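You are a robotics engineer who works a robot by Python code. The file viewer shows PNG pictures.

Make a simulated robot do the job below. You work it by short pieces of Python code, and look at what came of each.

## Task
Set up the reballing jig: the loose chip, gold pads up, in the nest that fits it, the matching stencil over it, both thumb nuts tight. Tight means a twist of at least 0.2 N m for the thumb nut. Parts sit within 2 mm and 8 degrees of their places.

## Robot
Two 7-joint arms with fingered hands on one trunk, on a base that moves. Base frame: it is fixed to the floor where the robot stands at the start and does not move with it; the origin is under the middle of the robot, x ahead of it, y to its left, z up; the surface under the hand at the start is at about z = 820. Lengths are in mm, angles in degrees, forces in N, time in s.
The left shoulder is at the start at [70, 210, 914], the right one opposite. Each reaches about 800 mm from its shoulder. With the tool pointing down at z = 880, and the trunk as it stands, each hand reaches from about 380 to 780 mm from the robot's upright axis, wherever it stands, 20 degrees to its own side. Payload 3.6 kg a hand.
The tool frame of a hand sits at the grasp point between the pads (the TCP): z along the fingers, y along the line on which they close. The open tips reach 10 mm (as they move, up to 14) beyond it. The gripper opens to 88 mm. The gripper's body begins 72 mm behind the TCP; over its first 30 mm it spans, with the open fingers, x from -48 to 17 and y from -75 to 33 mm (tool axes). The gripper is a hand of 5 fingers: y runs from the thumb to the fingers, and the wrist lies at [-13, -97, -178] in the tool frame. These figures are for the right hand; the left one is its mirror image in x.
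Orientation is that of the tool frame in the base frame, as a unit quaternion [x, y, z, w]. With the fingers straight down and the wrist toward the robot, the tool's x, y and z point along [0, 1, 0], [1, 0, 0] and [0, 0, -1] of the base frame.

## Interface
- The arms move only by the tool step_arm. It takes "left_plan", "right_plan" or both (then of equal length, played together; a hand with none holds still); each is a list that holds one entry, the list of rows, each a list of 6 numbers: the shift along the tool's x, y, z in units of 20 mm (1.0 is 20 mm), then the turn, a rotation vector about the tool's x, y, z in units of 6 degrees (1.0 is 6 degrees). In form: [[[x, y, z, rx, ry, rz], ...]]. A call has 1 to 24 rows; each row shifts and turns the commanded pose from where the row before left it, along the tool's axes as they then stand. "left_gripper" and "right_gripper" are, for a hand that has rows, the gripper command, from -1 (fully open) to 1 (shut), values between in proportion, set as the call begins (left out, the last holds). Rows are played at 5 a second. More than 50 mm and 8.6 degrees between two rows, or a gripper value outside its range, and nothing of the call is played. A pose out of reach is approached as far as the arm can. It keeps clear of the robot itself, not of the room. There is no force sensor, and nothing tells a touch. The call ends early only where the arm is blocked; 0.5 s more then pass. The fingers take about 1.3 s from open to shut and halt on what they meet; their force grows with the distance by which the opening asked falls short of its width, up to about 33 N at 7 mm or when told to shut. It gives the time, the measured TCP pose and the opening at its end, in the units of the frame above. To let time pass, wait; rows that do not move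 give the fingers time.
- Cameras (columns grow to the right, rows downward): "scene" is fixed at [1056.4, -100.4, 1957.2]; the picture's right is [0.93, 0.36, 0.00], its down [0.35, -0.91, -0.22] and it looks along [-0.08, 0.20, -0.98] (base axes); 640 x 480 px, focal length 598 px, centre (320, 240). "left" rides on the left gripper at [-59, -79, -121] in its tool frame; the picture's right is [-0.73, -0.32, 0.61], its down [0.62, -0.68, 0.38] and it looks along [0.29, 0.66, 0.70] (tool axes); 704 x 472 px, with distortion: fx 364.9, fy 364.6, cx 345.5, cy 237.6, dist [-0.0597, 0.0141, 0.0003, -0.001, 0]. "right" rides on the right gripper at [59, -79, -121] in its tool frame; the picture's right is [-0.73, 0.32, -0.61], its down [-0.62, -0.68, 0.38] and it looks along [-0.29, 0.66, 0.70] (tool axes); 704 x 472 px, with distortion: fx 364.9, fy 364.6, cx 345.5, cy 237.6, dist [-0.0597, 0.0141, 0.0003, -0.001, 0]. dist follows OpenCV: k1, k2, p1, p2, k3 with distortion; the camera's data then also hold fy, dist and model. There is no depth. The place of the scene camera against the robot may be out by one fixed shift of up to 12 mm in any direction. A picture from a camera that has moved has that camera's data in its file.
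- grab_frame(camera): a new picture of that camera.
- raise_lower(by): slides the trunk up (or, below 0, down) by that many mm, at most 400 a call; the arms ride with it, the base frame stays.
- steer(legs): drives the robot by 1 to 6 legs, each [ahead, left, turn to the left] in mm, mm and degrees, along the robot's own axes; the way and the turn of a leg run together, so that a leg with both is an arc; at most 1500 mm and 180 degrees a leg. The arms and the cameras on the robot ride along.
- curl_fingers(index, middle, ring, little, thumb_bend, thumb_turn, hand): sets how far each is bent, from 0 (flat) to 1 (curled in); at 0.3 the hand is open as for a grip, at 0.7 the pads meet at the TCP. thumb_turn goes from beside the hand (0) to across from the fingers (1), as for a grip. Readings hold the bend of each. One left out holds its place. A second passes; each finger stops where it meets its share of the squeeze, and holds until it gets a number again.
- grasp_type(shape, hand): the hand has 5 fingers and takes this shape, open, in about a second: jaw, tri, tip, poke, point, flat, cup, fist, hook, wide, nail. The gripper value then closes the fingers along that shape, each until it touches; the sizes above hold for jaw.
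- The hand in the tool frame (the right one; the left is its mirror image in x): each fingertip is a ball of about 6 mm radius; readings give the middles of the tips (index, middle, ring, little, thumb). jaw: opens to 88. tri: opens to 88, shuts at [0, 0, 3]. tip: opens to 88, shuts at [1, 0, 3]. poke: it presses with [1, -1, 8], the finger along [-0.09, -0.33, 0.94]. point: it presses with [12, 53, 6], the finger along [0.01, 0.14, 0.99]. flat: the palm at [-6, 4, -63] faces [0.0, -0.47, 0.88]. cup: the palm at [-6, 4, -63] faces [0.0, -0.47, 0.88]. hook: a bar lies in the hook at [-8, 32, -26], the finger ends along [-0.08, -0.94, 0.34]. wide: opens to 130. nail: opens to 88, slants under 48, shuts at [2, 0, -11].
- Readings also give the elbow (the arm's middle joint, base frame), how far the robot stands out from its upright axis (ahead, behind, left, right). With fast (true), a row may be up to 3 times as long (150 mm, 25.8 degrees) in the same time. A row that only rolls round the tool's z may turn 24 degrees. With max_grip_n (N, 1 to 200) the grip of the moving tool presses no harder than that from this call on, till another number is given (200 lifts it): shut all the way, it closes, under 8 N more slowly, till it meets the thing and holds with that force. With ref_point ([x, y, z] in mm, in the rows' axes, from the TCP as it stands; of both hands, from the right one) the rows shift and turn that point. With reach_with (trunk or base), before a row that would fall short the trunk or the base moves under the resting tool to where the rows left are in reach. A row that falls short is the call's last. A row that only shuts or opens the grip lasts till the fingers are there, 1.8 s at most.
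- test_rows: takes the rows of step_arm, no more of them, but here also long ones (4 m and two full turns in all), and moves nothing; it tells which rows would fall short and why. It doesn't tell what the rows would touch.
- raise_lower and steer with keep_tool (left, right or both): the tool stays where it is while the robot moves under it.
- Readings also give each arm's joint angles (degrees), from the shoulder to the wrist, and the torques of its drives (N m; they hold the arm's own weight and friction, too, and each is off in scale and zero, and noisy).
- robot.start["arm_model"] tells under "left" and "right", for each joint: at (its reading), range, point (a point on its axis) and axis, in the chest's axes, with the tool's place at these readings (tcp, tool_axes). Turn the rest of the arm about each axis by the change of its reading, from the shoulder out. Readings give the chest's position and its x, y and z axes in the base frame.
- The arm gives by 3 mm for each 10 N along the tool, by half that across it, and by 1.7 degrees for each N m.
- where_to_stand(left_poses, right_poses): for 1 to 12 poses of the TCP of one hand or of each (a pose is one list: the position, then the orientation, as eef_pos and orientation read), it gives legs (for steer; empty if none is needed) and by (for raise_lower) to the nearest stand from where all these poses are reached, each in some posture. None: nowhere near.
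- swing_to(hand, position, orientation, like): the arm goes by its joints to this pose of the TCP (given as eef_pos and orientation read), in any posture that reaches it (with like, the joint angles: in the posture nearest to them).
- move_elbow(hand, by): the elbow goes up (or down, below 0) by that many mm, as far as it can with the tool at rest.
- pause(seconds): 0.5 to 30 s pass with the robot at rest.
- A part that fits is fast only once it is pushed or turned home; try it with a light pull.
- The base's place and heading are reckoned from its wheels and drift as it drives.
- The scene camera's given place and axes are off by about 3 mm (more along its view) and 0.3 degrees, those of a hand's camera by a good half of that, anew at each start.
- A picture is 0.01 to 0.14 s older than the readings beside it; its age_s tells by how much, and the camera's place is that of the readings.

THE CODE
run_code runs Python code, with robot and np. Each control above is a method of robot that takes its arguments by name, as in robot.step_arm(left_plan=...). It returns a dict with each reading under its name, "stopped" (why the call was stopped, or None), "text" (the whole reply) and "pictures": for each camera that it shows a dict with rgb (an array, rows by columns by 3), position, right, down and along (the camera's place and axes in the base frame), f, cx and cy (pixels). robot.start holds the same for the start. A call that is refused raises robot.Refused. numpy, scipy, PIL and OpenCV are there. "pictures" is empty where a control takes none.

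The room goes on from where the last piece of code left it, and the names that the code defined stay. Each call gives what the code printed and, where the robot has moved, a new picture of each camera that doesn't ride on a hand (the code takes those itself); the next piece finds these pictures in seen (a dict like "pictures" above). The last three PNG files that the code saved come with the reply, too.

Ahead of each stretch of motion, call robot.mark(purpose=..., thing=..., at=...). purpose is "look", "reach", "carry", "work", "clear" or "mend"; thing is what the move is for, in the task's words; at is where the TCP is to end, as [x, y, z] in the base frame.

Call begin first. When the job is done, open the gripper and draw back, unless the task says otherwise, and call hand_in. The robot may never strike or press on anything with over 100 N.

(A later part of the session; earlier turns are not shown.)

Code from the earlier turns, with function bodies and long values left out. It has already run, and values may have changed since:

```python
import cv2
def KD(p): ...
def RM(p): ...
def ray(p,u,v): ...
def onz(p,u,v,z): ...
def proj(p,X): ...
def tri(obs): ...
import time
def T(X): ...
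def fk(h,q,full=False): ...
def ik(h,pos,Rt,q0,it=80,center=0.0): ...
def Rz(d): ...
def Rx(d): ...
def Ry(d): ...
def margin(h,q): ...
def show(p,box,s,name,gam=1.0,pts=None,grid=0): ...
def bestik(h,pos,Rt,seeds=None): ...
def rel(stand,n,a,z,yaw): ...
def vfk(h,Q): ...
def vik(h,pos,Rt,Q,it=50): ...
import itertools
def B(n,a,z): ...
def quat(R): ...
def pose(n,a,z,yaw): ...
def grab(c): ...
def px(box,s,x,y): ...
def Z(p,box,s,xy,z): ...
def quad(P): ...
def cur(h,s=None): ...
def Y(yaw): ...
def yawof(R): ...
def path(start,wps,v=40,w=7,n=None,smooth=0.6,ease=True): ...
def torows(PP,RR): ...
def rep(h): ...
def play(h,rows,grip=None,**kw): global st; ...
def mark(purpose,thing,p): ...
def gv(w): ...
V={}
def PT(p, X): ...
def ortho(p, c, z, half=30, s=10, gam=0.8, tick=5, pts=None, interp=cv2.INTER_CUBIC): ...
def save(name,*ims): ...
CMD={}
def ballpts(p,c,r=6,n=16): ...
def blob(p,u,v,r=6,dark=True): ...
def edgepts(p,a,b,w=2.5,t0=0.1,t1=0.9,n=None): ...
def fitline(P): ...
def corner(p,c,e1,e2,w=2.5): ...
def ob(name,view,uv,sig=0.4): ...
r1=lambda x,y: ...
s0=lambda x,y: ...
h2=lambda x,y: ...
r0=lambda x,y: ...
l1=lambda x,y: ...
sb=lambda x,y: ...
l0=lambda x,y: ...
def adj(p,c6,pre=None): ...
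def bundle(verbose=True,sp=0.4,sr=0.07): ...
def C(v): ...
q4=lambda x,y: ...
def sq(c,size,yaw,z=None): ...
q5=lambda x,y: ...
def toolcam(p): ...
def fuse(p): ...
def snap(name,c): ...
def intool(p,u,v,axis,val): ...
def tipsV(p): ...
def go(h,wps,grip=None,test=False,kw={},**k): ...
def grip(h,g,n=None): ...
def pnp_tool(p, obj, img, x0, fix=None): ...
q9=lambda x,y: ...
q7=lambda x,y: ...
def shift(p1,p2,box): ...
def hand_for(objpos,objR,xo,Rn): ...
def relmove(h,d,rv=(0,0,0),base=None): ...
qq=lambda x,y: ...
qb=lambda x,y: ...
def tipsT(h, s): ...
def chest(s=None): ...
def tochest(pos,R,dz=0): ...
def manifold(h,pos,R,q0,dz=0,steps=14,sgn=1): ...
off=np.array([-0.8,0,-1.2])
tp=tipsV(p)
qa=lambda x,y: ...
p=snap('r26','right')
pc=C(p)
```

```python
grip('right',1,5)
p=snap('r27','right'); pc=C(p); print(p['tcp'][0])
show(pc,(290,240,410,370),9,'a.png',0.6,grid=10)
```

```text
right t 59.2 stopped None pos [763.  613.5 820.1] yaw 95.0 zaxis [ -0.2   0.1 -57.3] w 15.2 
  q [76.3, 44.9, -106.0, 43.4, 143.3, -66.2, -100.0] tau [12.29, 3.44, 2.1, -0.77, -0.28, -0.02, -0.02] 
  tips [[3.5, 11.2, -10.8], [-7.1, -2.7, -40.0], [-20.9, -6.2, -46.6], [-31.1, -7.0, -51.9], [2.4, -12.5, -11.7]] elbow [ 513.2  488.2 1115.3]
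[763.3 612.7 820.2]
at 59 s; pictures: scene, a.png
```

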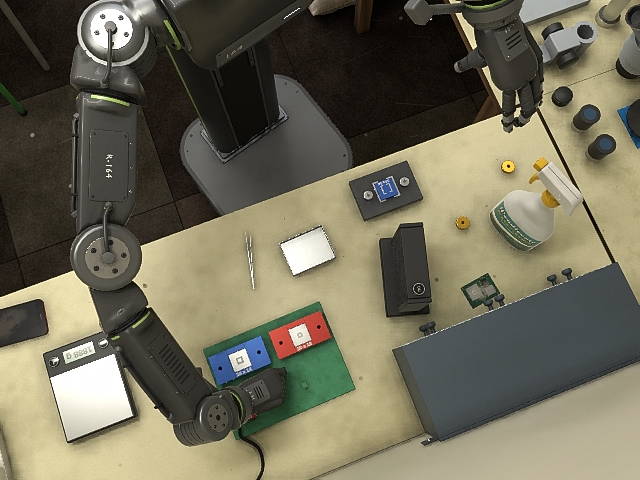

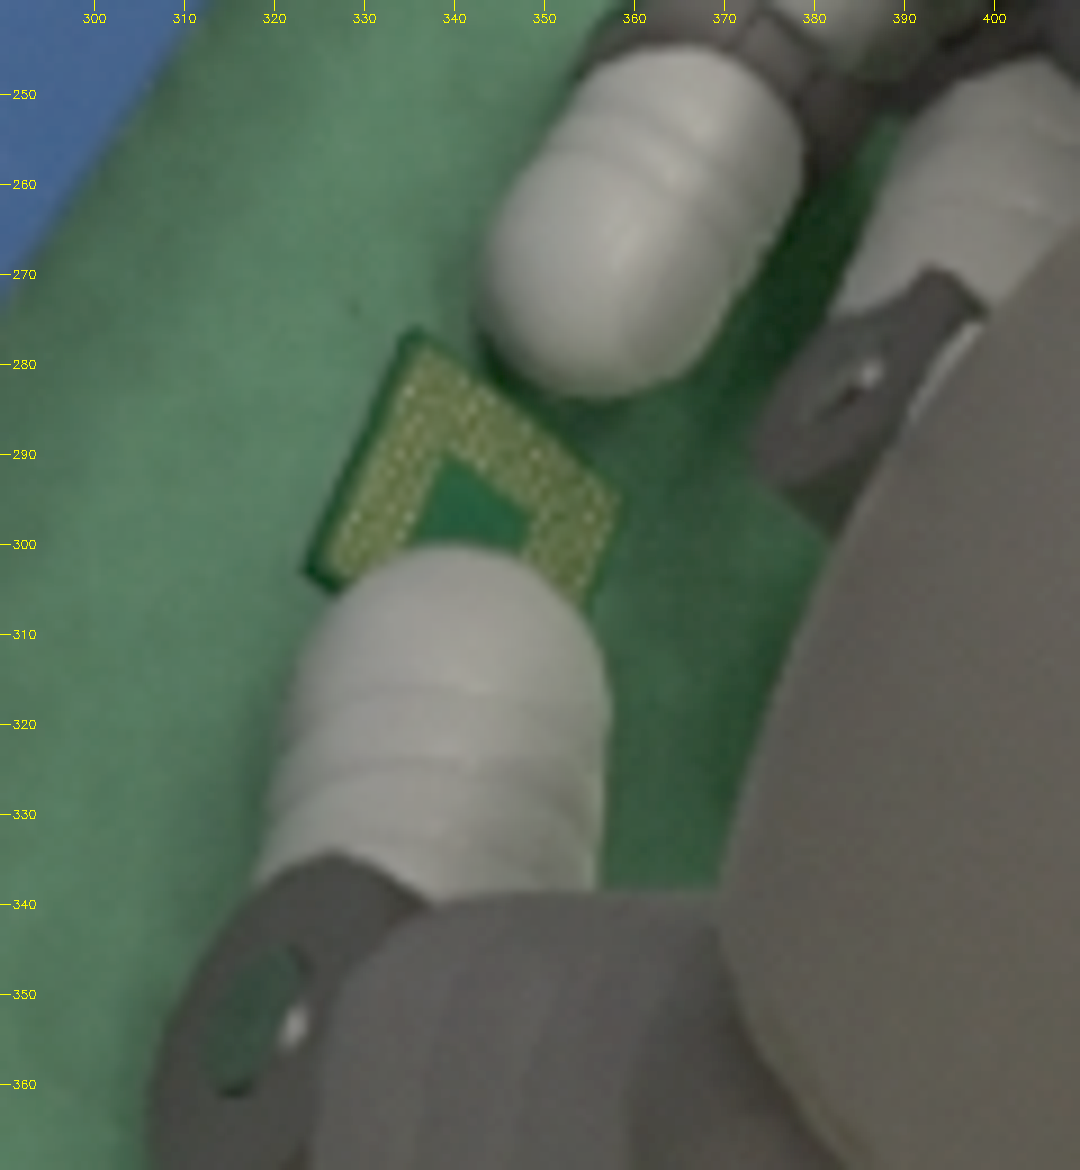

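```python
st=robot.pause(seconds=0.6); rep('right')
p=snap('r28','right'); pc=C(p); print(p['tcp'][0])
show(pc,(290,240,410,370),9,'a.png',0.6,grid=10)
```

```text
right t 59.8 stopped None pos [762.7 613.4 820. ] yaw 95.0 zaxis [ -0.2   0.1 -57.3] w 11.1 
  q [76.3, 44.9, -106.1, 43.5, 143.3, -66.1, -100.0] tau [12.23, 3.63, 2.54, -1.24, -0.14, 0.11, -0.07] 
  tips [[2.8, 10.2, -11.0], [-6.2, -2.7, -43.1], [-21.2, -5.9, -48.6], [-30.3, -7.4, -53.4], [2.4, -12.5, -11.7]] elbow [ 511.7  487.3 1116.2]
[763.  612.7 820.1]
at 60 s; pictures: scene, a.png
```

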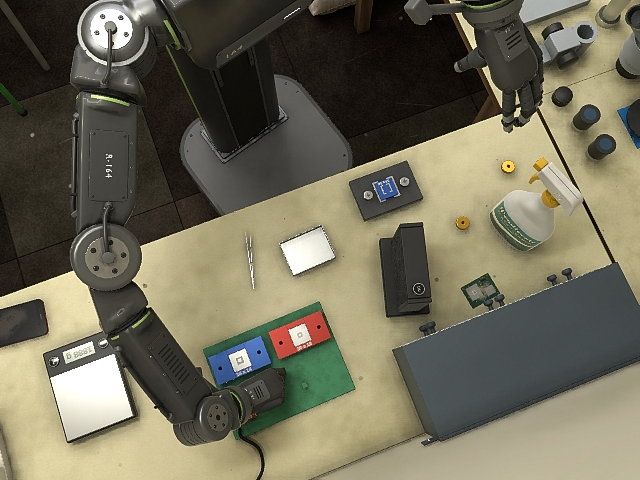

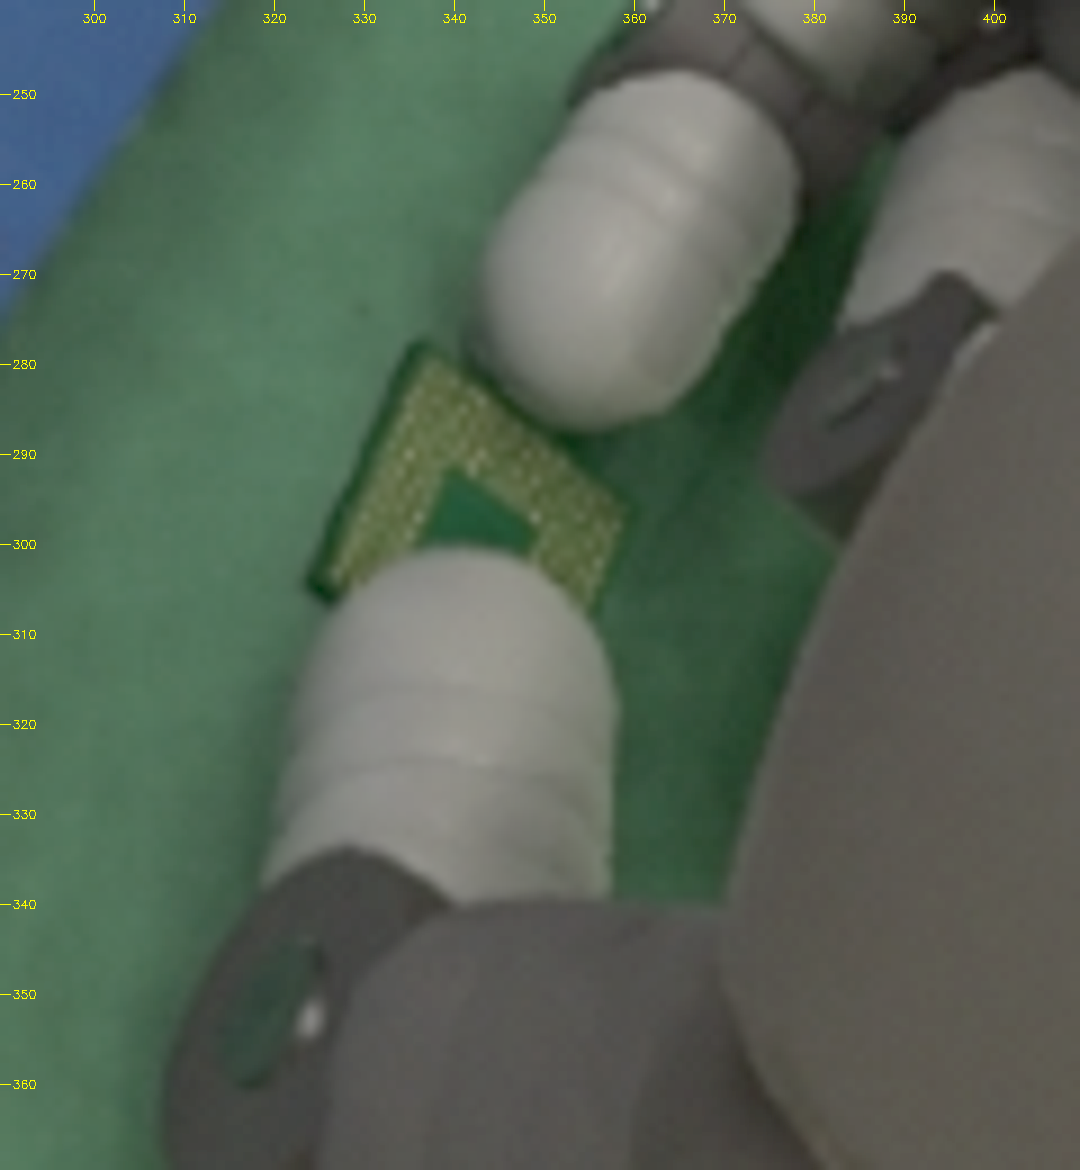

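```python
mark('carry','the loose chip',(510,961,838))
play('right',[[0,0,-0.025,0,0,0]]*2+[[0]*6]*2); CMD['right']=relmove('right',(0,0,-1.0))
p=snap('r29','right'); pc=C(p); print(p['tcp'][0])
show(pc,(290,240,410,370),9,'a.png',0.6,grid=10)
```

```text
right t 60.9 stopped None pos [762.8 612.9 820.4] yaw 95.0 zaxis [ -0.2   0.1 -57.3] w 9.8 
  q [76.3, 44.9, -106.0, 43.4, 143.2, -66.2, -100.0] tau [13.16, 2.79, 2.66, -1.16, 0.02, 0.14, -0.04] 
  tips [[2.8, 10.2, -11.0], [-6.7, -3.5, -47.3], [-21.0, -4.7, -52.9], [-30.7, -5.1, -58.0], [2.4, -12.5, -11.7]] elbow [ 511.7  487.3 1116.2]
[763.1 612.2 820.5]
at 61 s; pictures: scene, a.png
```

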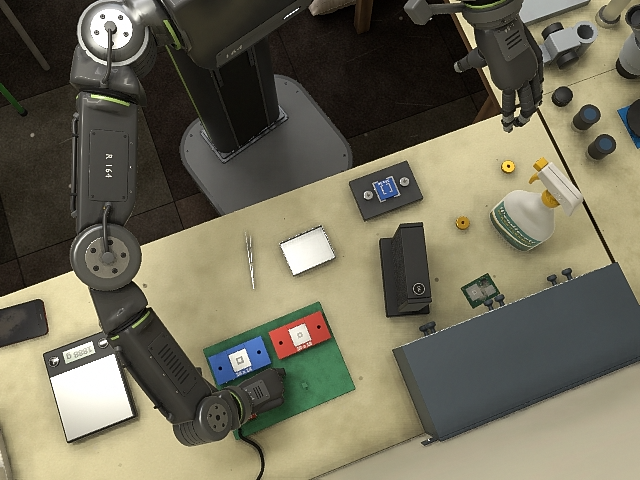

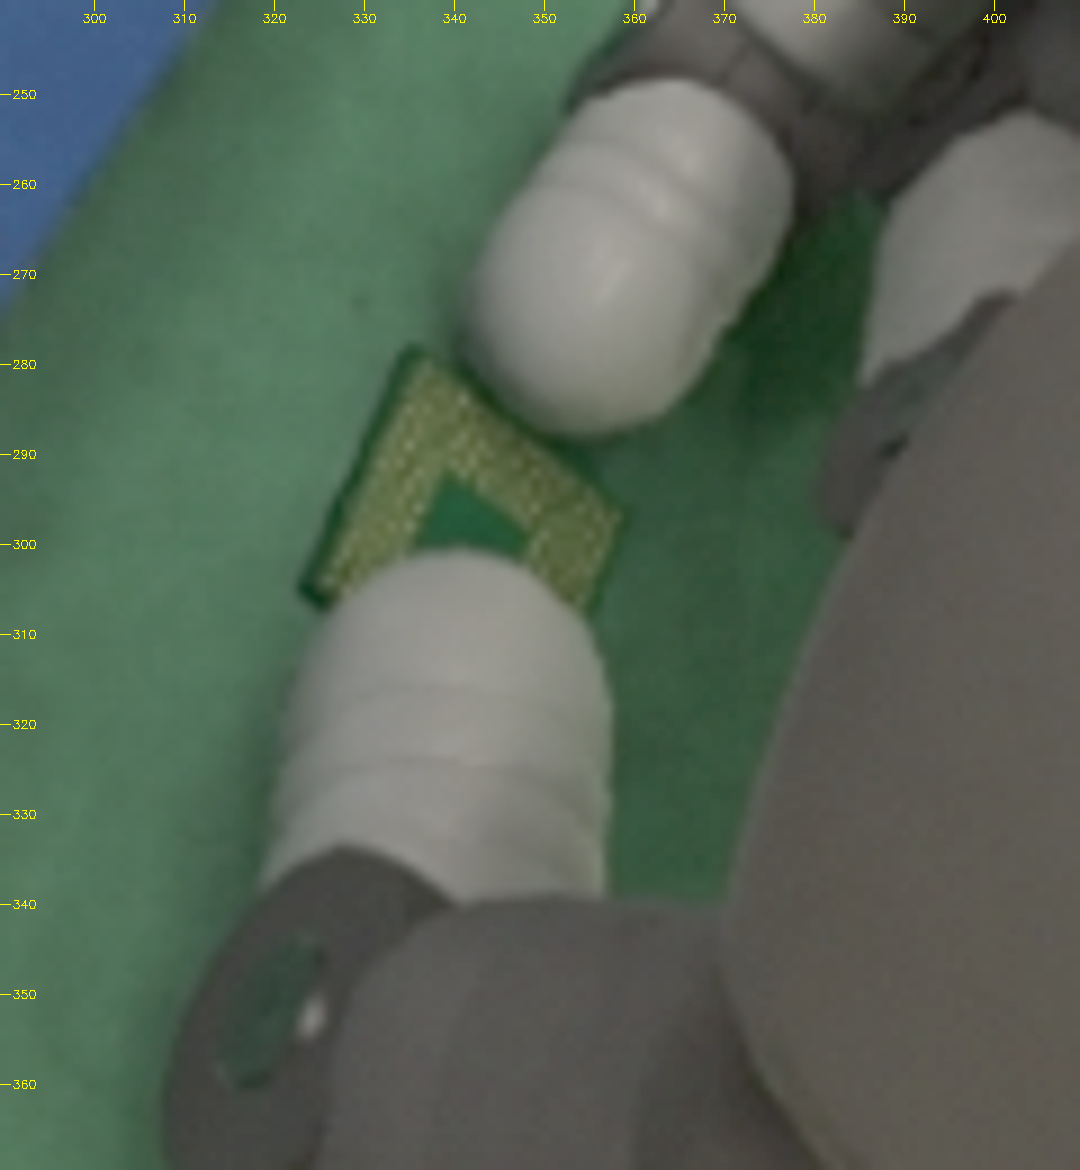

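```python
c,R=CMD['right']
go('right',[(c+[0,0,22],R)],v=7)
p=snap('r30','right'); pc=C(p); print(p['tcp'][0])
show(pc,(270,240,410,370),8,'a.png',0.6,grid=10)
```

```text
right t 62.4 stopped None pos [763.1 611.8 840.8] yaw 95.0 zaxis [ -0.2   0.1 -57.3] w 9.3 
  q [79.1, 47.4, -105.9, 48.0, 141.3, -66.4, -96.9] tau [14.44, 2.26, 4.02, -0.7, 0.46, -0.14, 0.01] 
  tips [[3.3, 7.8, -10.7], [-6.7, -3.5, -47.3], [-21.1, -5.0, -52.9], [-30.7, -5.1, -58.0], [2.4, -12.5, -11.7]] elbow [ 509.5  473.4 1127.5]
  cmd [763.3 611.3 841.7] err [-0.2  0.5 -0.9]
[763.1 611.3 841.8]
at 62 s; pictures: scene, a.png
```

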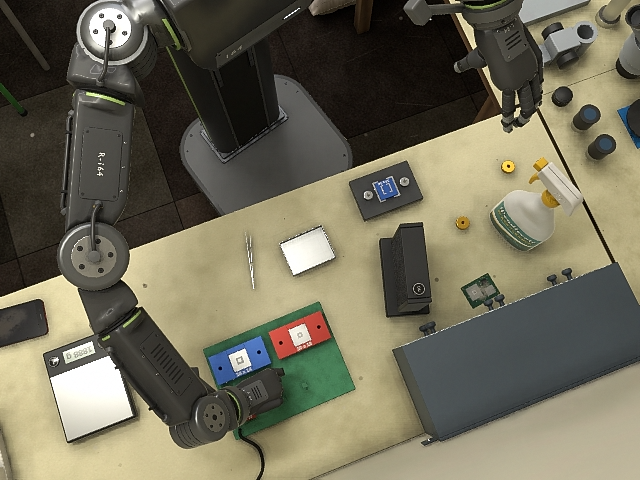

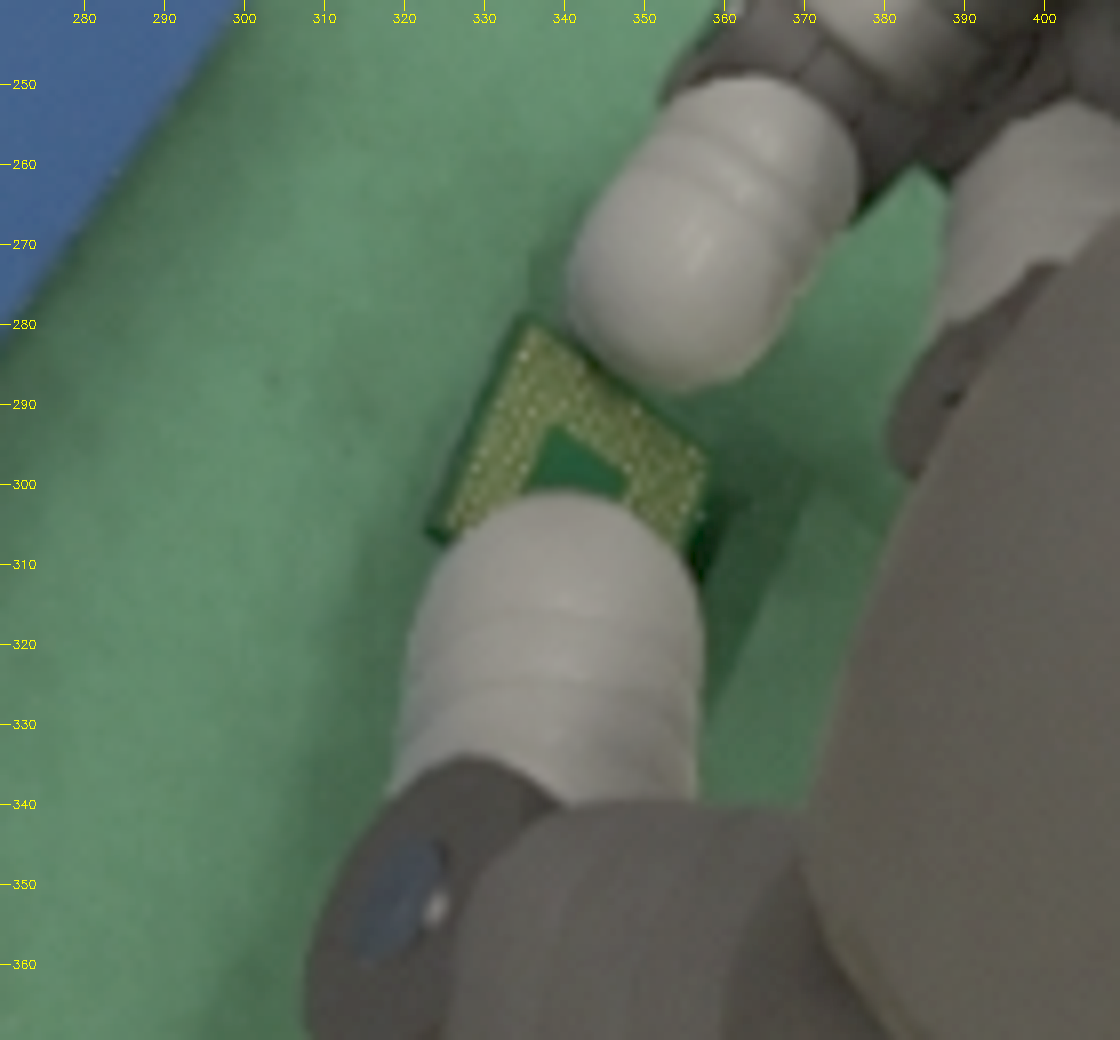

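```python
mark('carry','the loose chip',(511,960,841))
go('right',[((755,620,880),Y(88),22),((640,700,905),Y(52)),((515,860,900),Y(10)),((508,952,888),Y(-1),30),((511,960,864),Y(-1),14)],v=33,smooth=0.7)
p=snap('r31','right'); pc=C(p); print(p['tcp'][0])
show(pc,(250,240,400,380),8,'a.png',0.6,grid=10)
print(shift(V['r30'],p,(328,282,355,301)))
```

```text
right t 67.4 stopped None pos [508.1 961.1 863.1] yaw -0.9 zaxis [ -0.   -0.4 -57.3] w 0.1 
  q [99.1, -3.9, -123.9, 108.7, 58.5, -80.3, 138.3] tau [11.91, 1.57, 4.04, 0.07, -0.38, -0.3, 0.07] 
  tips [[3.1, 3.4, -10.4], [-6.7, -3.5, -47.3], [-20.8, -3.4, -54.5], [-30.7, -5.1, -58.0], [1.7, -6.2, -12.2]] elbow [ 523.1  740.7 1213.6]
  cmd [511. 960. 864.] err [-2.9  1.1 -0.9]
[508.4 960.2 863.1]
([53.88999938964844, -32.790000915527344], 0.729)
at 67 s; pictures: scene, a.png
```

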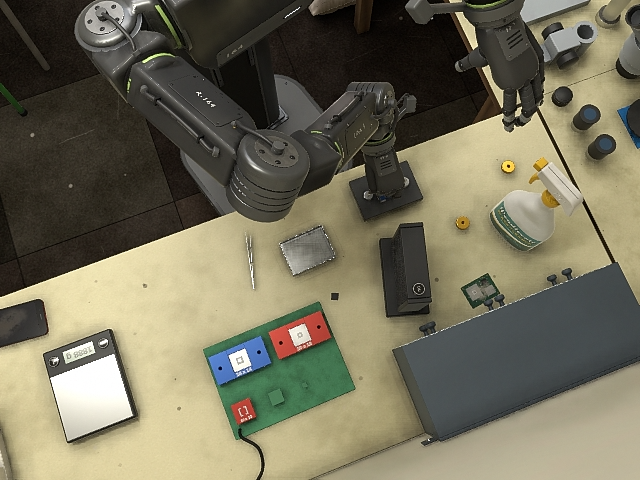

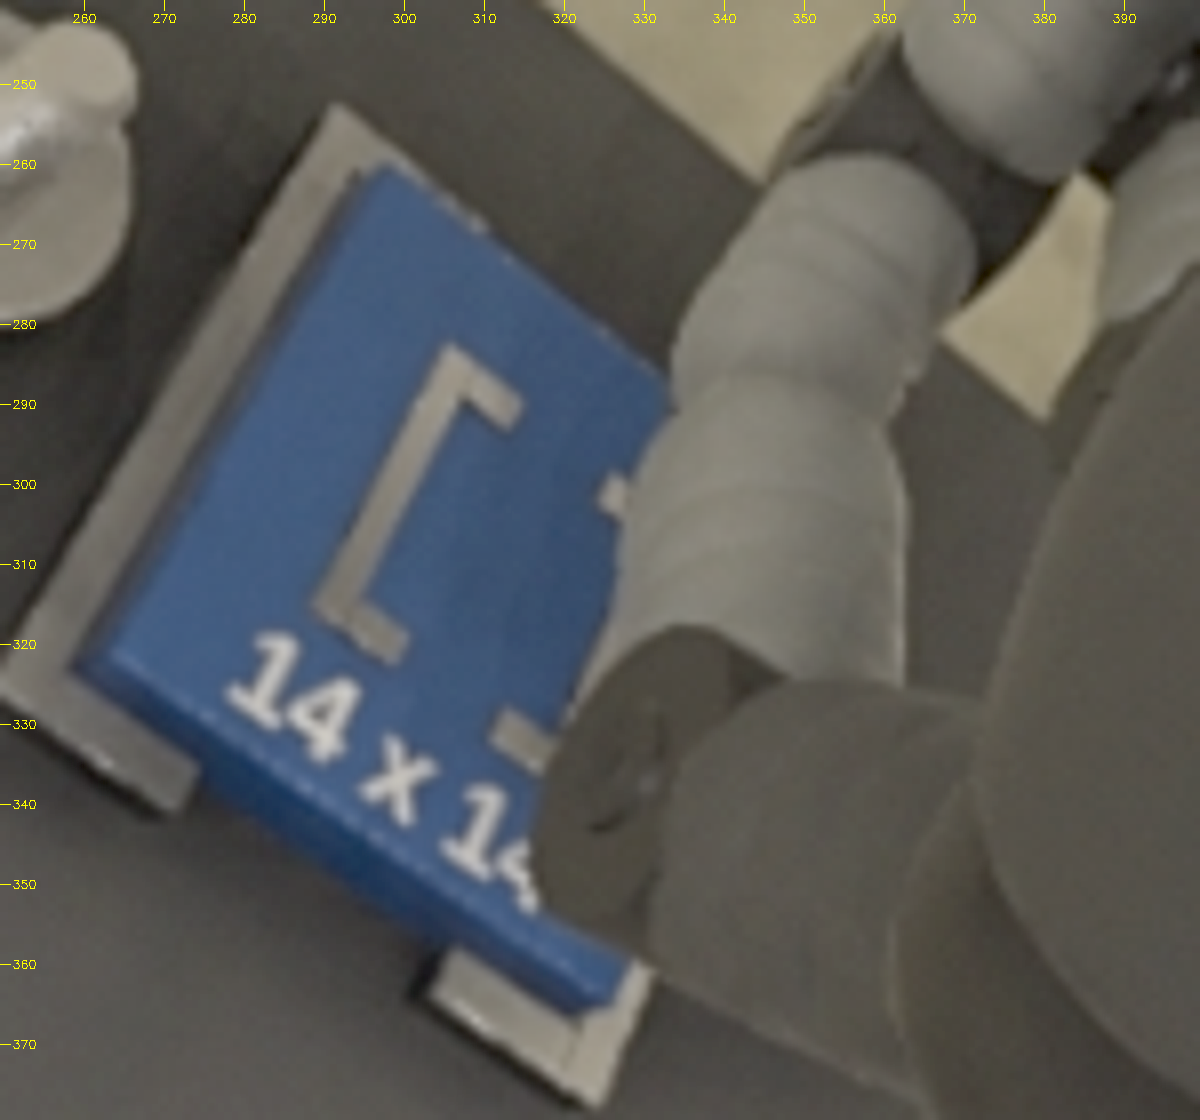

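```python
ps=snap('s31','scene'); pc=C(ps)
show(pc,(295,256,375,336),10,'a.png',0.8,grid=10)
uv=blob(ps,335,296,r=8); print(uv,T(onz(pc,*uv,821)))
save('b.png',ortho(pc,T(onz(pc,*uv,821)),821,half=20,s=20))
qa=lambda x,y:px((250,240),8,x,y)
ob('bFLo','r31',qa(338,100));ob('bNRo','r31',qa(598,1112),.6)
for k,c31,c22 in (('rFL',(450,342),(542,487)),('rNL',(309,604),(423,665))): ob(k,'r31',qa(*c31));ob(k,'r22',px((200,200),6,*c22))
```

```text
(np.float64(334.29218600845485), np.float64(295.90091367789444)) [662.4 790.5 821. ]
at 67 s; pictures: a.png, b.png
```

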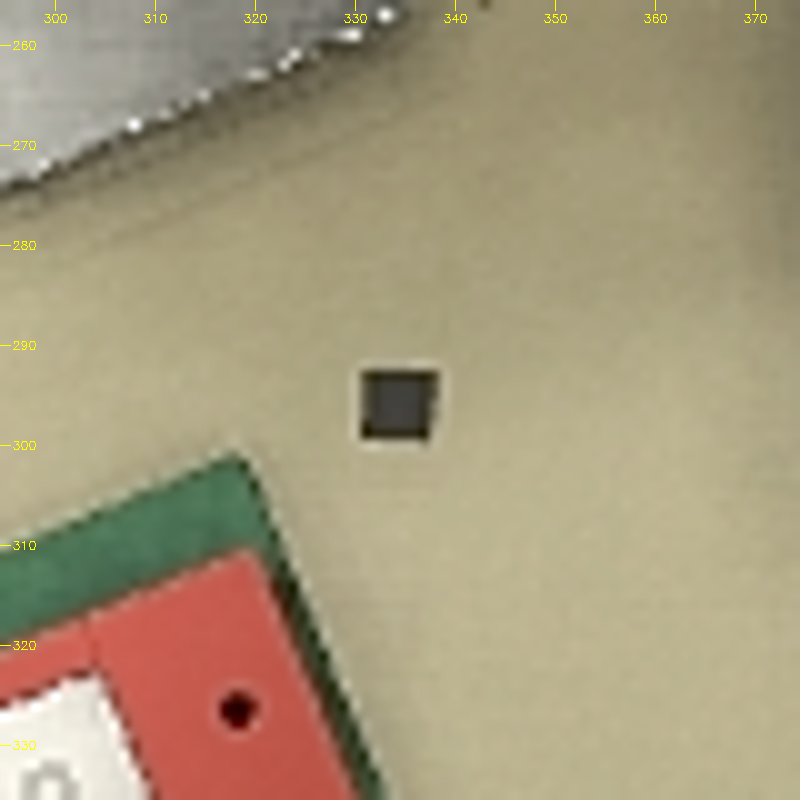

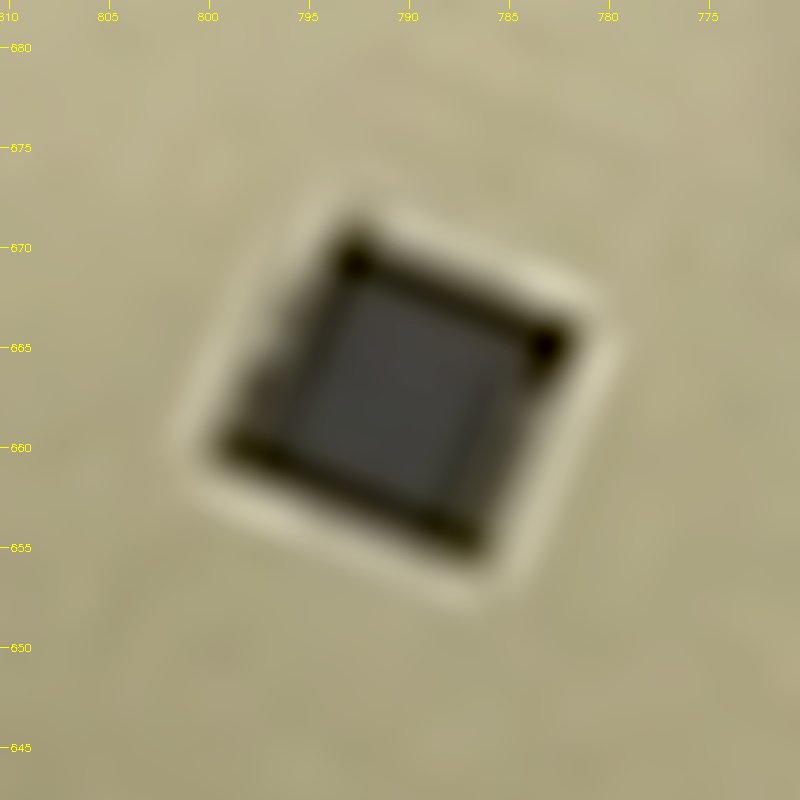

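```python
def simflip(h,delta,mu,tc,v0=0.0,th0=0.0,L=14.,t=1.2,dt=1e-4,Tend=0.6,zeta=1.0):
    # vectorised 2D rigid plate, ledge at x<0,z<0 (top z=0), floor z=-h; mm, s
    h,delta,mu,tc,v0,th0=np.broadcast_arrays(*[np.array(a,float) for a in (h,delta,mu,tc,v0,th0)])
    g=9810.;I=(L*L+t*t)/12
    x=delta.copy();z=np.zeros_like(x)+t/2;th=th0.copy();vx=v0.copy();vz=0*x;w=0*x
    k=1/tc**2/2;c=2*zeta/tc/2
    for _ in range(int(Tend/dt)):
        Fx=0*x;Fz=0*x-g;M=0*x; cs,sn=np.cos(th),np.sin(th)
        def add(rx,rz,nx,nz,pen):
            nonlocal Fx,Fz,M
            ux=vx-w*rz;uz=vz+w*rx;un=ux*nx+uz*nz;ut=-ux*nz+uz*nx
            fn=np.where(pen>0,np.maximum(0,k*pen-c*un),0); ft=-np.clip(ut*1500,-mu*fn,mu*fn)
            fx=fn*nx-ft*nz;fz=fn*nz+ft*nx;Fx=Fx+fx;Fz=Fz+fz;M=M+rx*fz-rz*fx
        for a in(-1,1):
            for b_ in(-1,1):
                rx=a*L/2*cs-b_*t/2*sn;rz=a*L/2*sn+b_*t/2*cs;X=x+rx;Zz=z+rz
                add(rx,rz,0,1,-h-Zz)
                ins=(X<0)&(Zz<0);top=Zz>X
                add(rx,rz,np.where(top,0,1),np.where(top,1,0),np.where(ins,np.minimum(-X,-Zz),-1))
        u=-x*cs-z*sn;v=x*sn-z*cs
        pen=np.where((np.abs(u)<L/2)&(np.abs(v)<t/2+0)&(L/2-np.abs(u)>t/2-np.abs(v)),t/2-np.abs(v),-1)
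        sg=-np.sign(v); add(-x,-z,-sn*sg,cs*sg,pen)
        vx=vx+Fx*dt;vz=vz+Fz*dt;w=w+M/I*dt;x=x+vx*dt;z=z+vz*dt;th=th+w*dt
    return -np.degrees(th),x
G=np.array(list(itertools.product((7.5,14,18),(0.3,1,2,3,4),(0.3,0.6,1.0),(0.002,0.005))))
t0=time.time();th,xx=simflip(G[:,0],G[:,1],G[:,2],G[:,3]);print(time.time()-t0)
for i in range(0,len(G),6): print('h',G[i,0],'delta',G[i,1],th[i:i+6].round(0),xx[i:i+6].round(0))
```

```text
2.608916997909546
h 7.5 delta 0.3 [-0. -0. 59. 60. 66. 68.] [7. 7. 1. 1. 1. 1.]
h 7.5 delta 1.0 [-0. 33. 56. 58. 59. 62.] [7. 6. 2. 2. 1. 1.]
h 7.5 delta 2.0 [32. 33. 49. 50. 50. 51.] [6. 6. 2. 2. 2. 2.]
h 7.5 delta 3.0 [34. 34. 43. 43. 44. 44.] [6. 6. 3. 3. 3. 3.]
h 7.5 delta 4.0 [35. 35. 39. 39. 39. 40.] [5. 5. 4. 4. 4. 4.]
h 14.0 delta 0.3 [180. 180. 180. 180. 180. 180.] [12. 12.  9. 10.  9.  9.]
h 14.0 delta 1.0 [180. 180. 180. 180. 180. 180.] [11. 10.  9.  9.  9.  9.]
h 14.0 delta 2.0 [180. 180. 180. 180. 180. 180.] [11. 10.  9.  9.  9.  9.]
h 14.0 delta 3.0 [180. 180. 180. 180. 180. 180.] [12. 12. 11. 11. 10.  9.]
h 14.0 delta 4.0 [63. 65. 67. 70. 72. 75.] [4. 3. 3. 3. 3. 2.]
h 18.0 delta 0.3 [180. 180. 180. 180. 180. 180.] [12. 12.  9. 10.  9. 10.]
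h 18.0 delta 1.0 [180. 180. 180. 180. 180. 180.] [12. 12. 10. 10.  9. 10.]
h 18.0 delta 2.0 [180. 180. 180. 180. 180. 180.] [11. 12.  9. 10.  9. 10.]
h 18.0 delta 3.0 [180. 180. 180. 180. 180. 180.] [11. 11.  9.  9.  9.  9.]
h 18.0 delta 4.0 [180. 180. 180. 180. 180. 180.] [12. 12. 11. 11. 10.  9.]
at 67 s; pictures: none, as the robot has not moved
```

```python
mark('mend','the loose chip',(662,790,816))
go('right',[((508,950,886),Y(-1),20),((530,860,885),Y(-6)),((655,793,862),Y(-24),30),((662,790,842),Y(-25),14)],grip=gv(24),v=35,smooth=0.7,kw={'max_grip_n':10})
p=snap('r32','right'); pc=C(p); print(p['tcp'][0])
show(pc,(250,240,400,380),8,'a.png',0.8,grid=10)
save('b.png',ortho(pc,(662,790),821.3,half=14,s=28,gam=.8,tick=2))
```

```text
right t 70.7 stopped None pos [661.3 788.7 840.5] yaw -24.7 zaxis [ -0.2   0.1 -57.3] w 24.4 
  q [101.5, 21.1, -137.0, 104.1, 56.7, -69.2, 137.2] tau [13.34, 0.54, 4.0, -0.66, -0.32, -0.38, -0.04] 
  tips [[1.9, 17.9, -10.9], [-6.9, -3.0, -40.5], [-21.9, -6.5, -47.0], [-31.4, -7.6, -51.3], [2.2, -19.2, -11.0]] elbow [ 546.6  603.  1221.3]
  cmd [662. 790. 842.] err [-0.7 -1.3 -1.5]
[661.5 788.4 840.6]
at 71 s; pictures: scene, a.png, b.png
```

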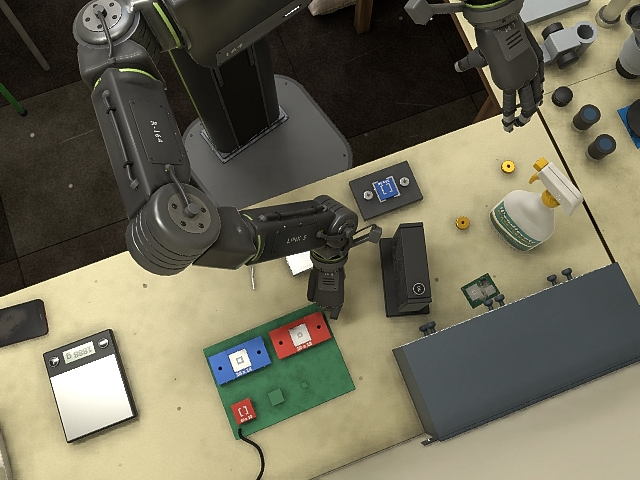

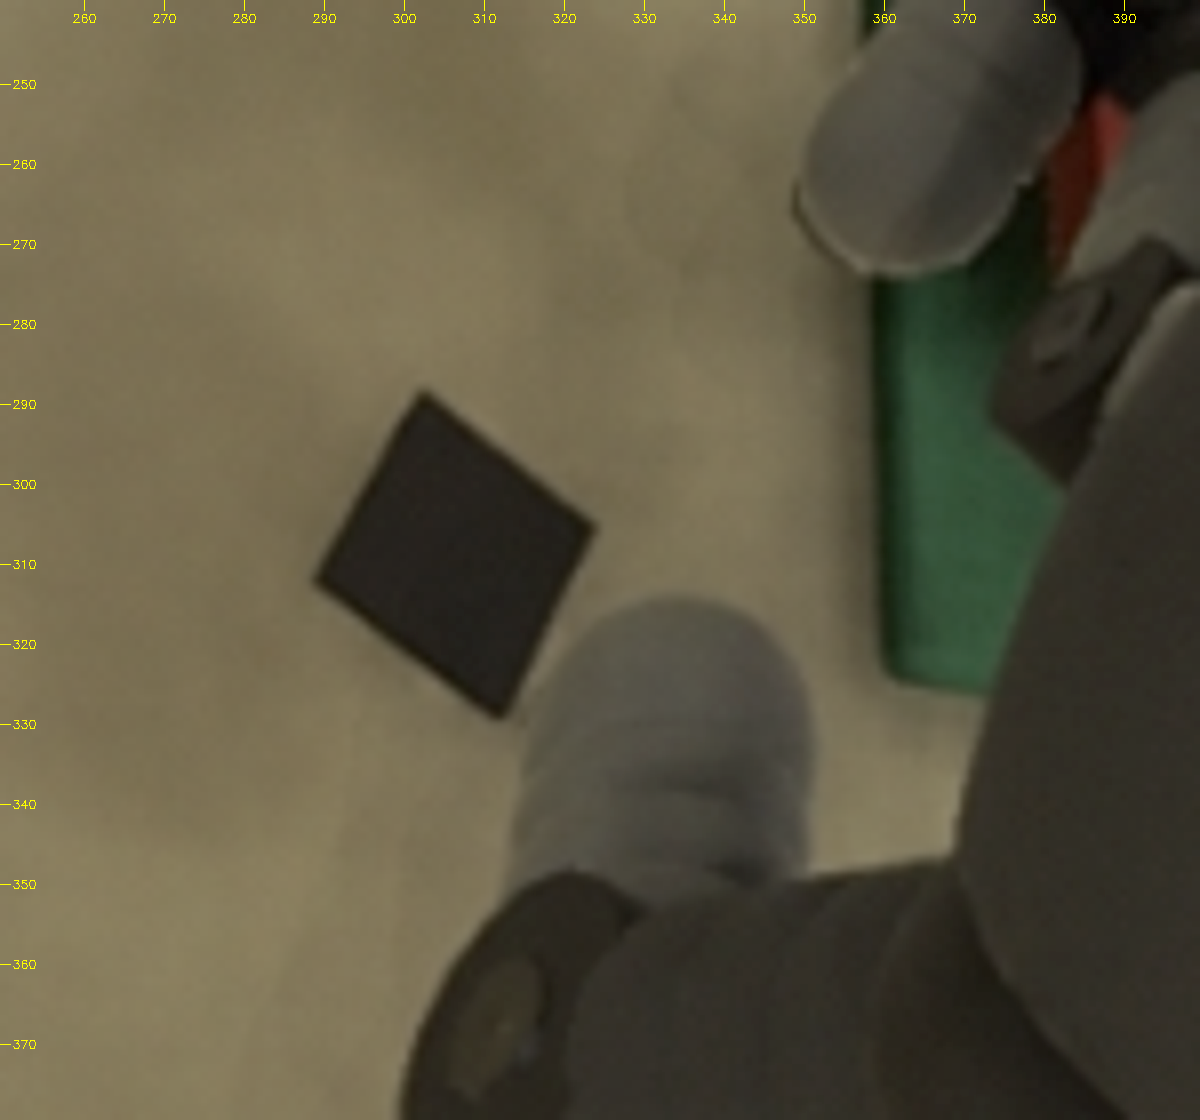

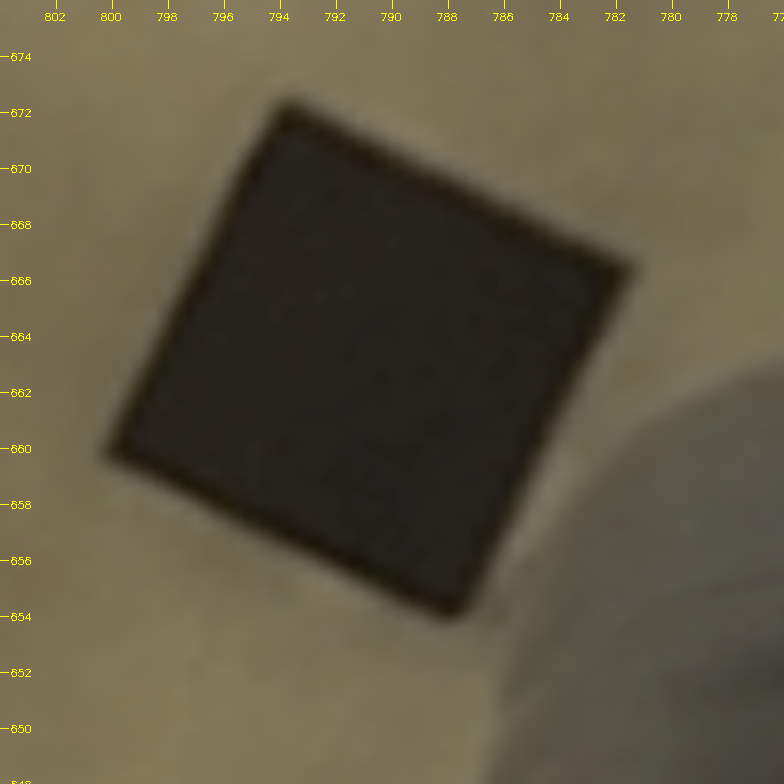

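```python
off=np.array([-0.6,-1.0,-0.9])
Rg=Y(-26); tg=np.array([663.2,790.8,817.5])-Rg@np.array([2.3,-0.8,0])
mark('mend','the loose chip',tg)
go('right',[(tg-off+[0,0,10],Rg,10),(tg-off,Rg,5)])
p=snap('r33','right'); pc=C(p); print(p['tcp'][0])
show(pc,(290,240,410,370),9,'a.png',0.7,grid=10)
def darkquad(p,box,thr=None):
    g=cv2.GaussianBlur(p['rgb'][box[1]:box[3],box[0]:box[2]].astype('f4').mean(2),(0,0),0.5)
    G_=cv2.resize(g,None,fx=8,fy=8,interpolation=cv2.INTER_CUBIC); thr=thr or (np.percentile(g,3)+np.percentile(g,70))/2
    cn=max(cv2.findContours((G_<thr).astype('u1'),cv2.RETR_EXTERNAL,cv2.CHAIN_APPROX_NONE)[0],key=cv2.contourArea)[:,0]
    return (cn+.5)/8-.5+box[:2]
```

```text
right t 72.2 stopped None pos [662.3 789.3 818.2] yaw -26.0 zaxis [  0.   -0.2 -57.3] w 24.4 
  q [97.7, 19.9, -137.1, 101.1, 55.1, -69.4, 138.9] tau [13.73, -0.26, 3.57, -0.31, -0.34, -0.42, 0.05] 
  tips [[1.9, 17.9, -10.9], [-6.9, -3.0, -40.5], [-21.9, -6.5, -47.0], [-31.4, -7.6, -51.3], [2.2, -19.2, -11.0]] elbow [ 550.3  612.9 1200.8]
  cmd [663.5 789.4 818.4] err [-1.2 -0.1 -0.2]
[662.3 788.7 818.1]
at 72 s; pictures: scene, a.png
```

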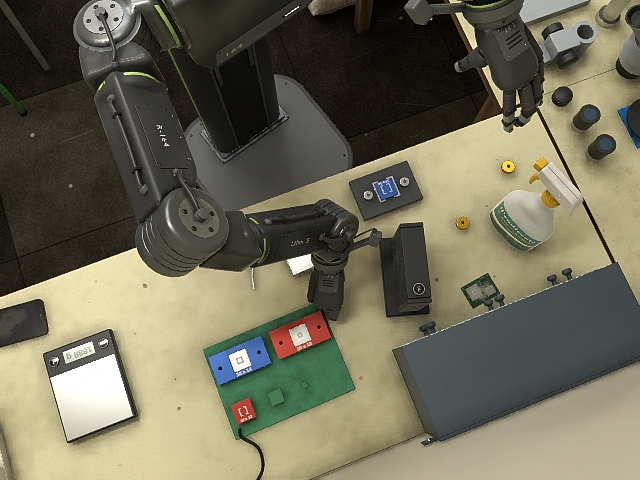

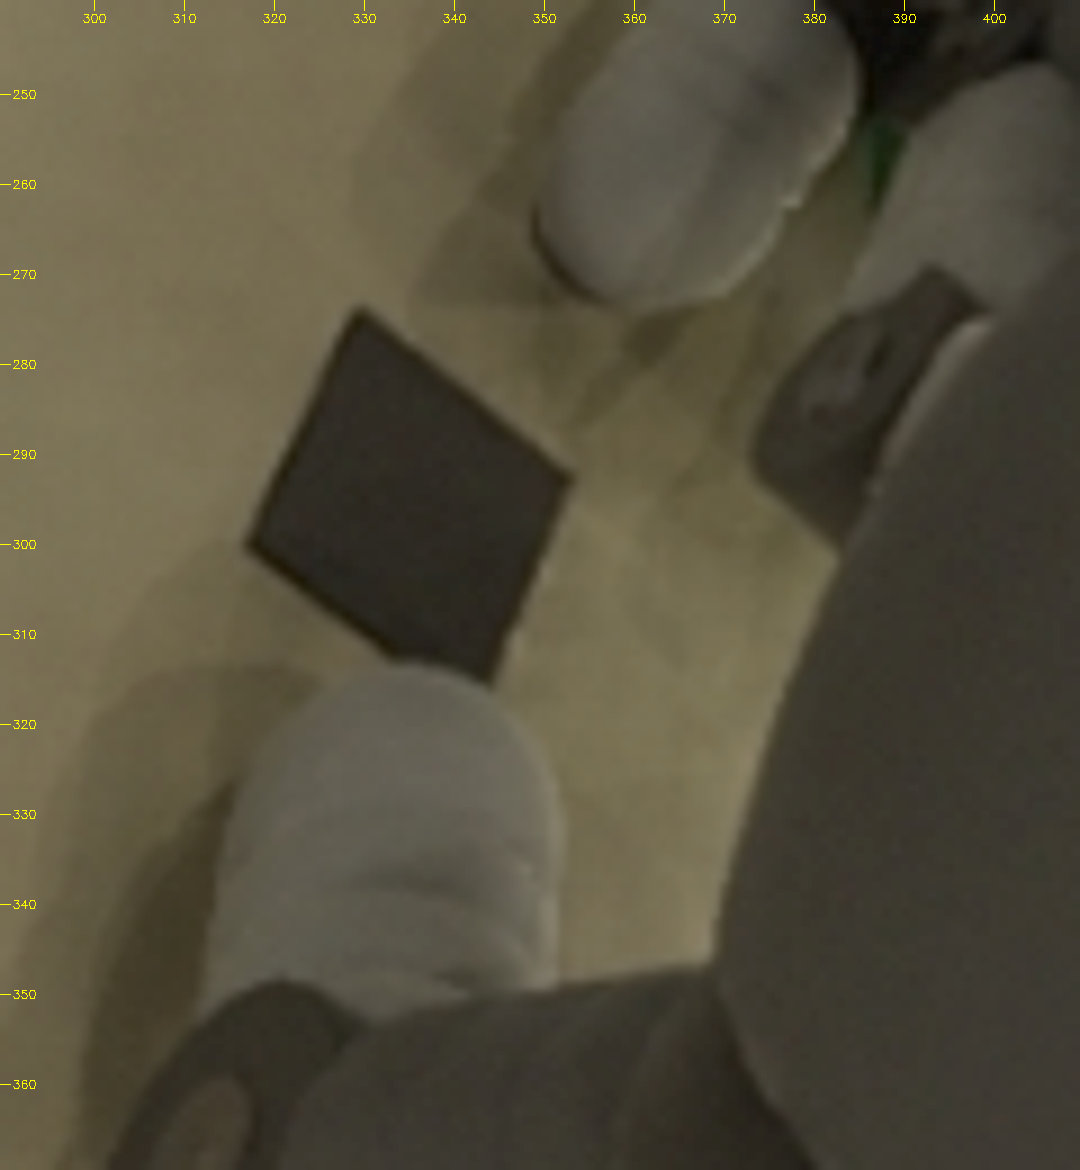

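```python
qa=lambda x,y:px((290,240),9,x,y); pc=C('r33')
for z in (-5,-4,-3): 
    P=np.array([intool(pc,*qa(*c),2,z)[:2] for c in [(361,303),(576,479),(248,542)]]); print(z,P.tolist().__repr__()[:0],(P[1]+P[2])/2,P.round(1).tolist())
go('right',[relmove('right',(0.4,0.6,2.8))],v=3)
p=snap('r34','right'); pc=C(p); print(p['tcp'][0]); print(shift(V['r33'],p,(310,268,350,308)))
show(pc,(290,240,410,370),9,'a.png',0.7,grid=10)
```

```text
-5  [ 3.4 -0.8] [[10.4, 6.4], [-3.6, 6.2], [10.5, -7.7]]
-4  [ 3.  -0.1] [[10.0, 7.1], [-4.1, 7.0], [10.1, -7.1]]
-3  [2.5 0.6] [[9.6, 7.9], [-4.7, 7.7], [9.6, -6.5]]
right t 72.9 stopped None pos [663.7 788.4 816.6] yaw -26.0 zaxis [  0.   -0.2 -57.3] w 24.4 
  q [97.4, 19.8, -137.1, 100.6, 54.9, -69.2, 138.8] tau [13.39, 0.81, 3.38, -0.71, -0.34, -0.23, -0.01] 
  tips [[1.9, 17.9, -10.9], [-6.9, -3.0, -40.5], [-21.9, -6.5, -47.0], [-31.4, -7.6, -51.3], [2.2, -19.2, -11.0]] elbow [ 553.   611.3 1200.6]
  cmd [664.2 789.5 815.6] err [-0.5 -1.1  1. ]
[663.2 788.4 816.7]
([4.199999809265137, 0.4300000071525574], 0.995)
at 73 s; pictures: scene, a.png
```

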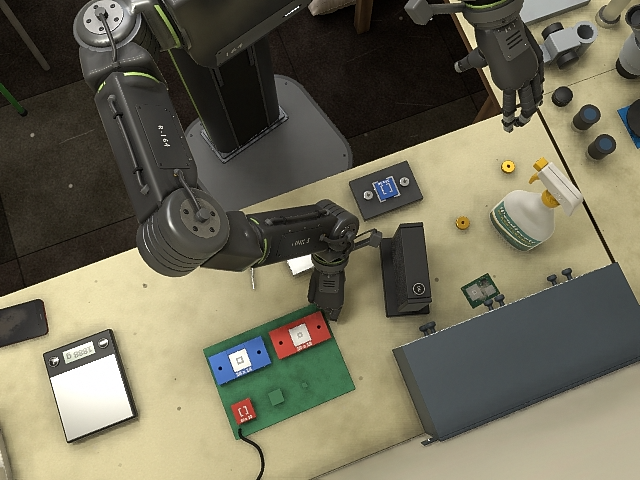

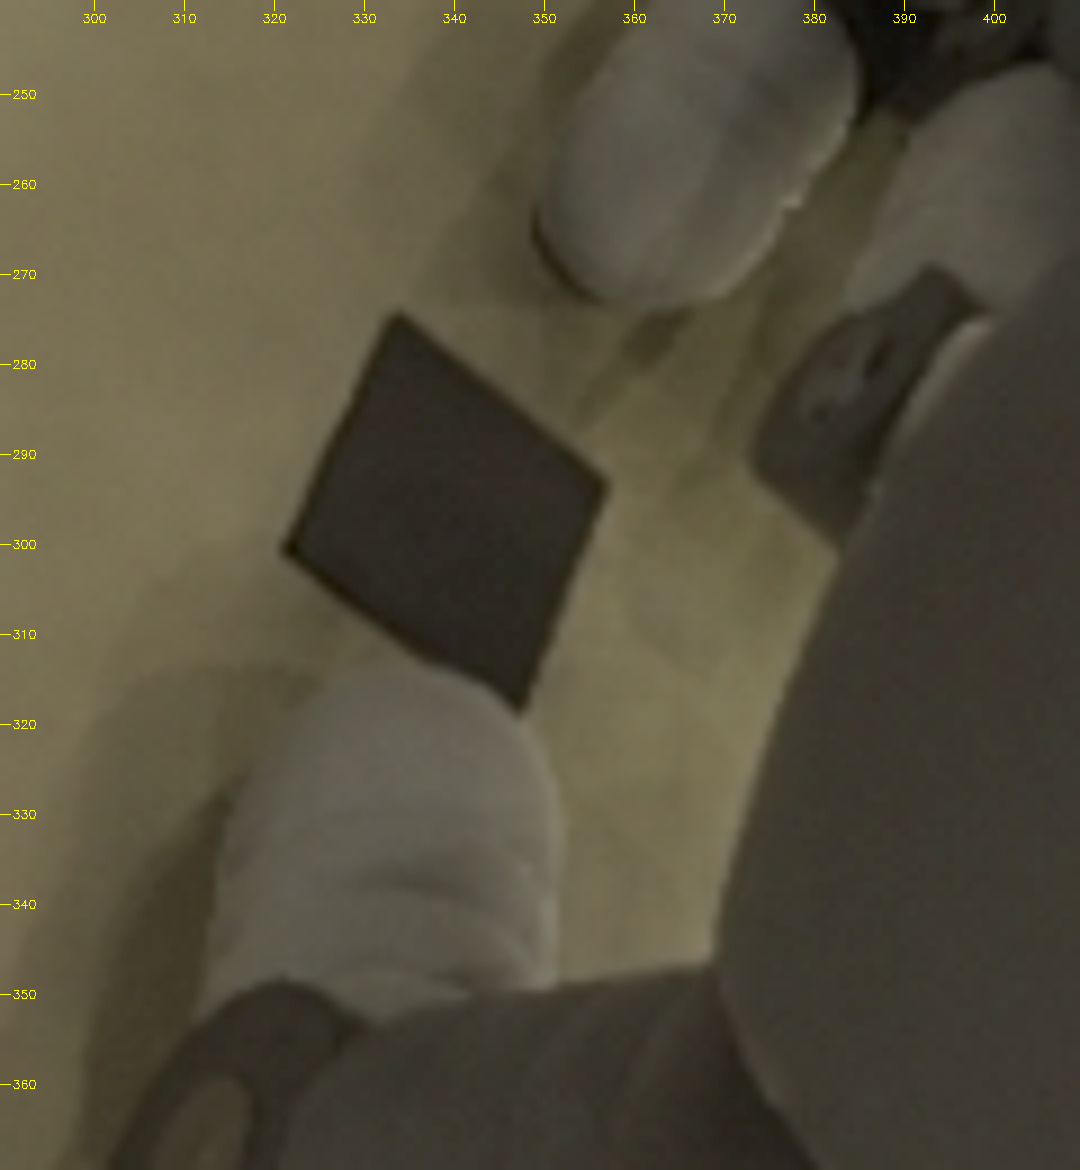

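```python
go('right',[relmove('right',(0,0,1.3))],v=3)
p=snap('r35','right'); print(p['tcp'][0],shift(V['r34'],p,(314,268,354,308)),'idx',shift(V['r34'],p,(345,240,385,275)),'thumb',shift(V['r34'],p,(300,325,352,368)))
```

```text
right t 73.5 stopped None pos [664.  788.1 816.3] yaw -26.0 zaxis [  0.1  -0.2 -57.3] w 24.4 
  q [97.2, 19.8, -137.1, 100.4, 54.8, -69.1, 138.7] tau [12.24, 0.89, 2.95, -0.57, -0.07, -0.14, -0.07] 
  tips [[1.9, 17.9, -10.9], [-6.9, -3.0, -40.5], [-21.9, -6.5, -47.0], [-31.4, -7.6, -51.3], [2.2, -19.2, -11.0]] elbow [ 550.3  612.2 1198.1]
  cmd [664.2 789.5 814.3] err [-0.2 -1.4  2. ]
[663.5 788.1 816.5] ([-0.11999999731779099, 0.25], 0.998) idx ([0.18000000715255737, 0.03999999910593033], 0.985) thumb ([-0.12999999523162842, 0.3700000047683716], 0.997)
at 74 s; pictures: scene
```

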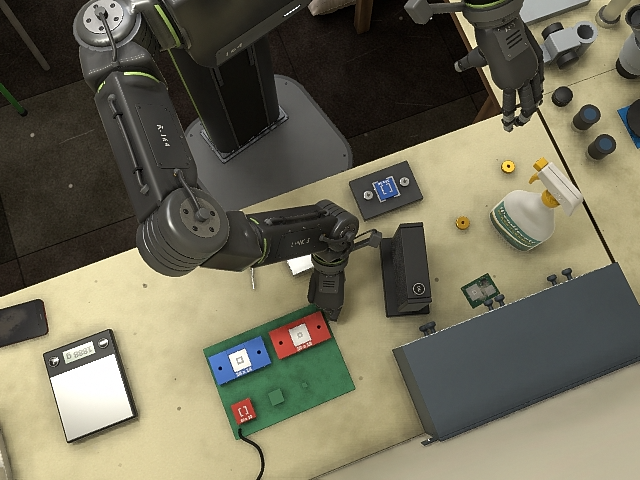

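```python
play('right',[[0]*6]*8,1,max_grip_n=5)
p=snap('r36','right'); pc=C(p); print(p['tcp'][0],'bg',shift(V['r35'],p,(380,150,440,215)))
show(pc,(290,240,410,370),9,'a.png',0.7,grid=10)
show(pc,(0,0,704,472),2,'b.png',0.7,grid=50)
```

```text
right t 75.3 stopped None pos [662.7 788.1 814.9] yaw -26.0 zaxis [  0.1  -0.2 -57.3] w 9.8 
  q [97.2, 19.9, -137.1, 100.4, 54.8, -69.1, 138.7] tau [12.42, -0.06, 3.39, -0.19, -0.09, 0.07, -0.06] 
  tips [[2.9, 9.4, -11.8], [-6.5, -2.1, -46.3], [-21.2, -5.4, -52.1], [-31.5, -6.3, -55.9], [1.6, -12.9, -12.1]] elbow [ 550.3  612.2 1198.1]
[662.7 788.1 815. ] bg ([-0.23999999463558197, 0.5899999737739563], 0.949)
at 75 s; pictures: scene, a.png, b.png
```

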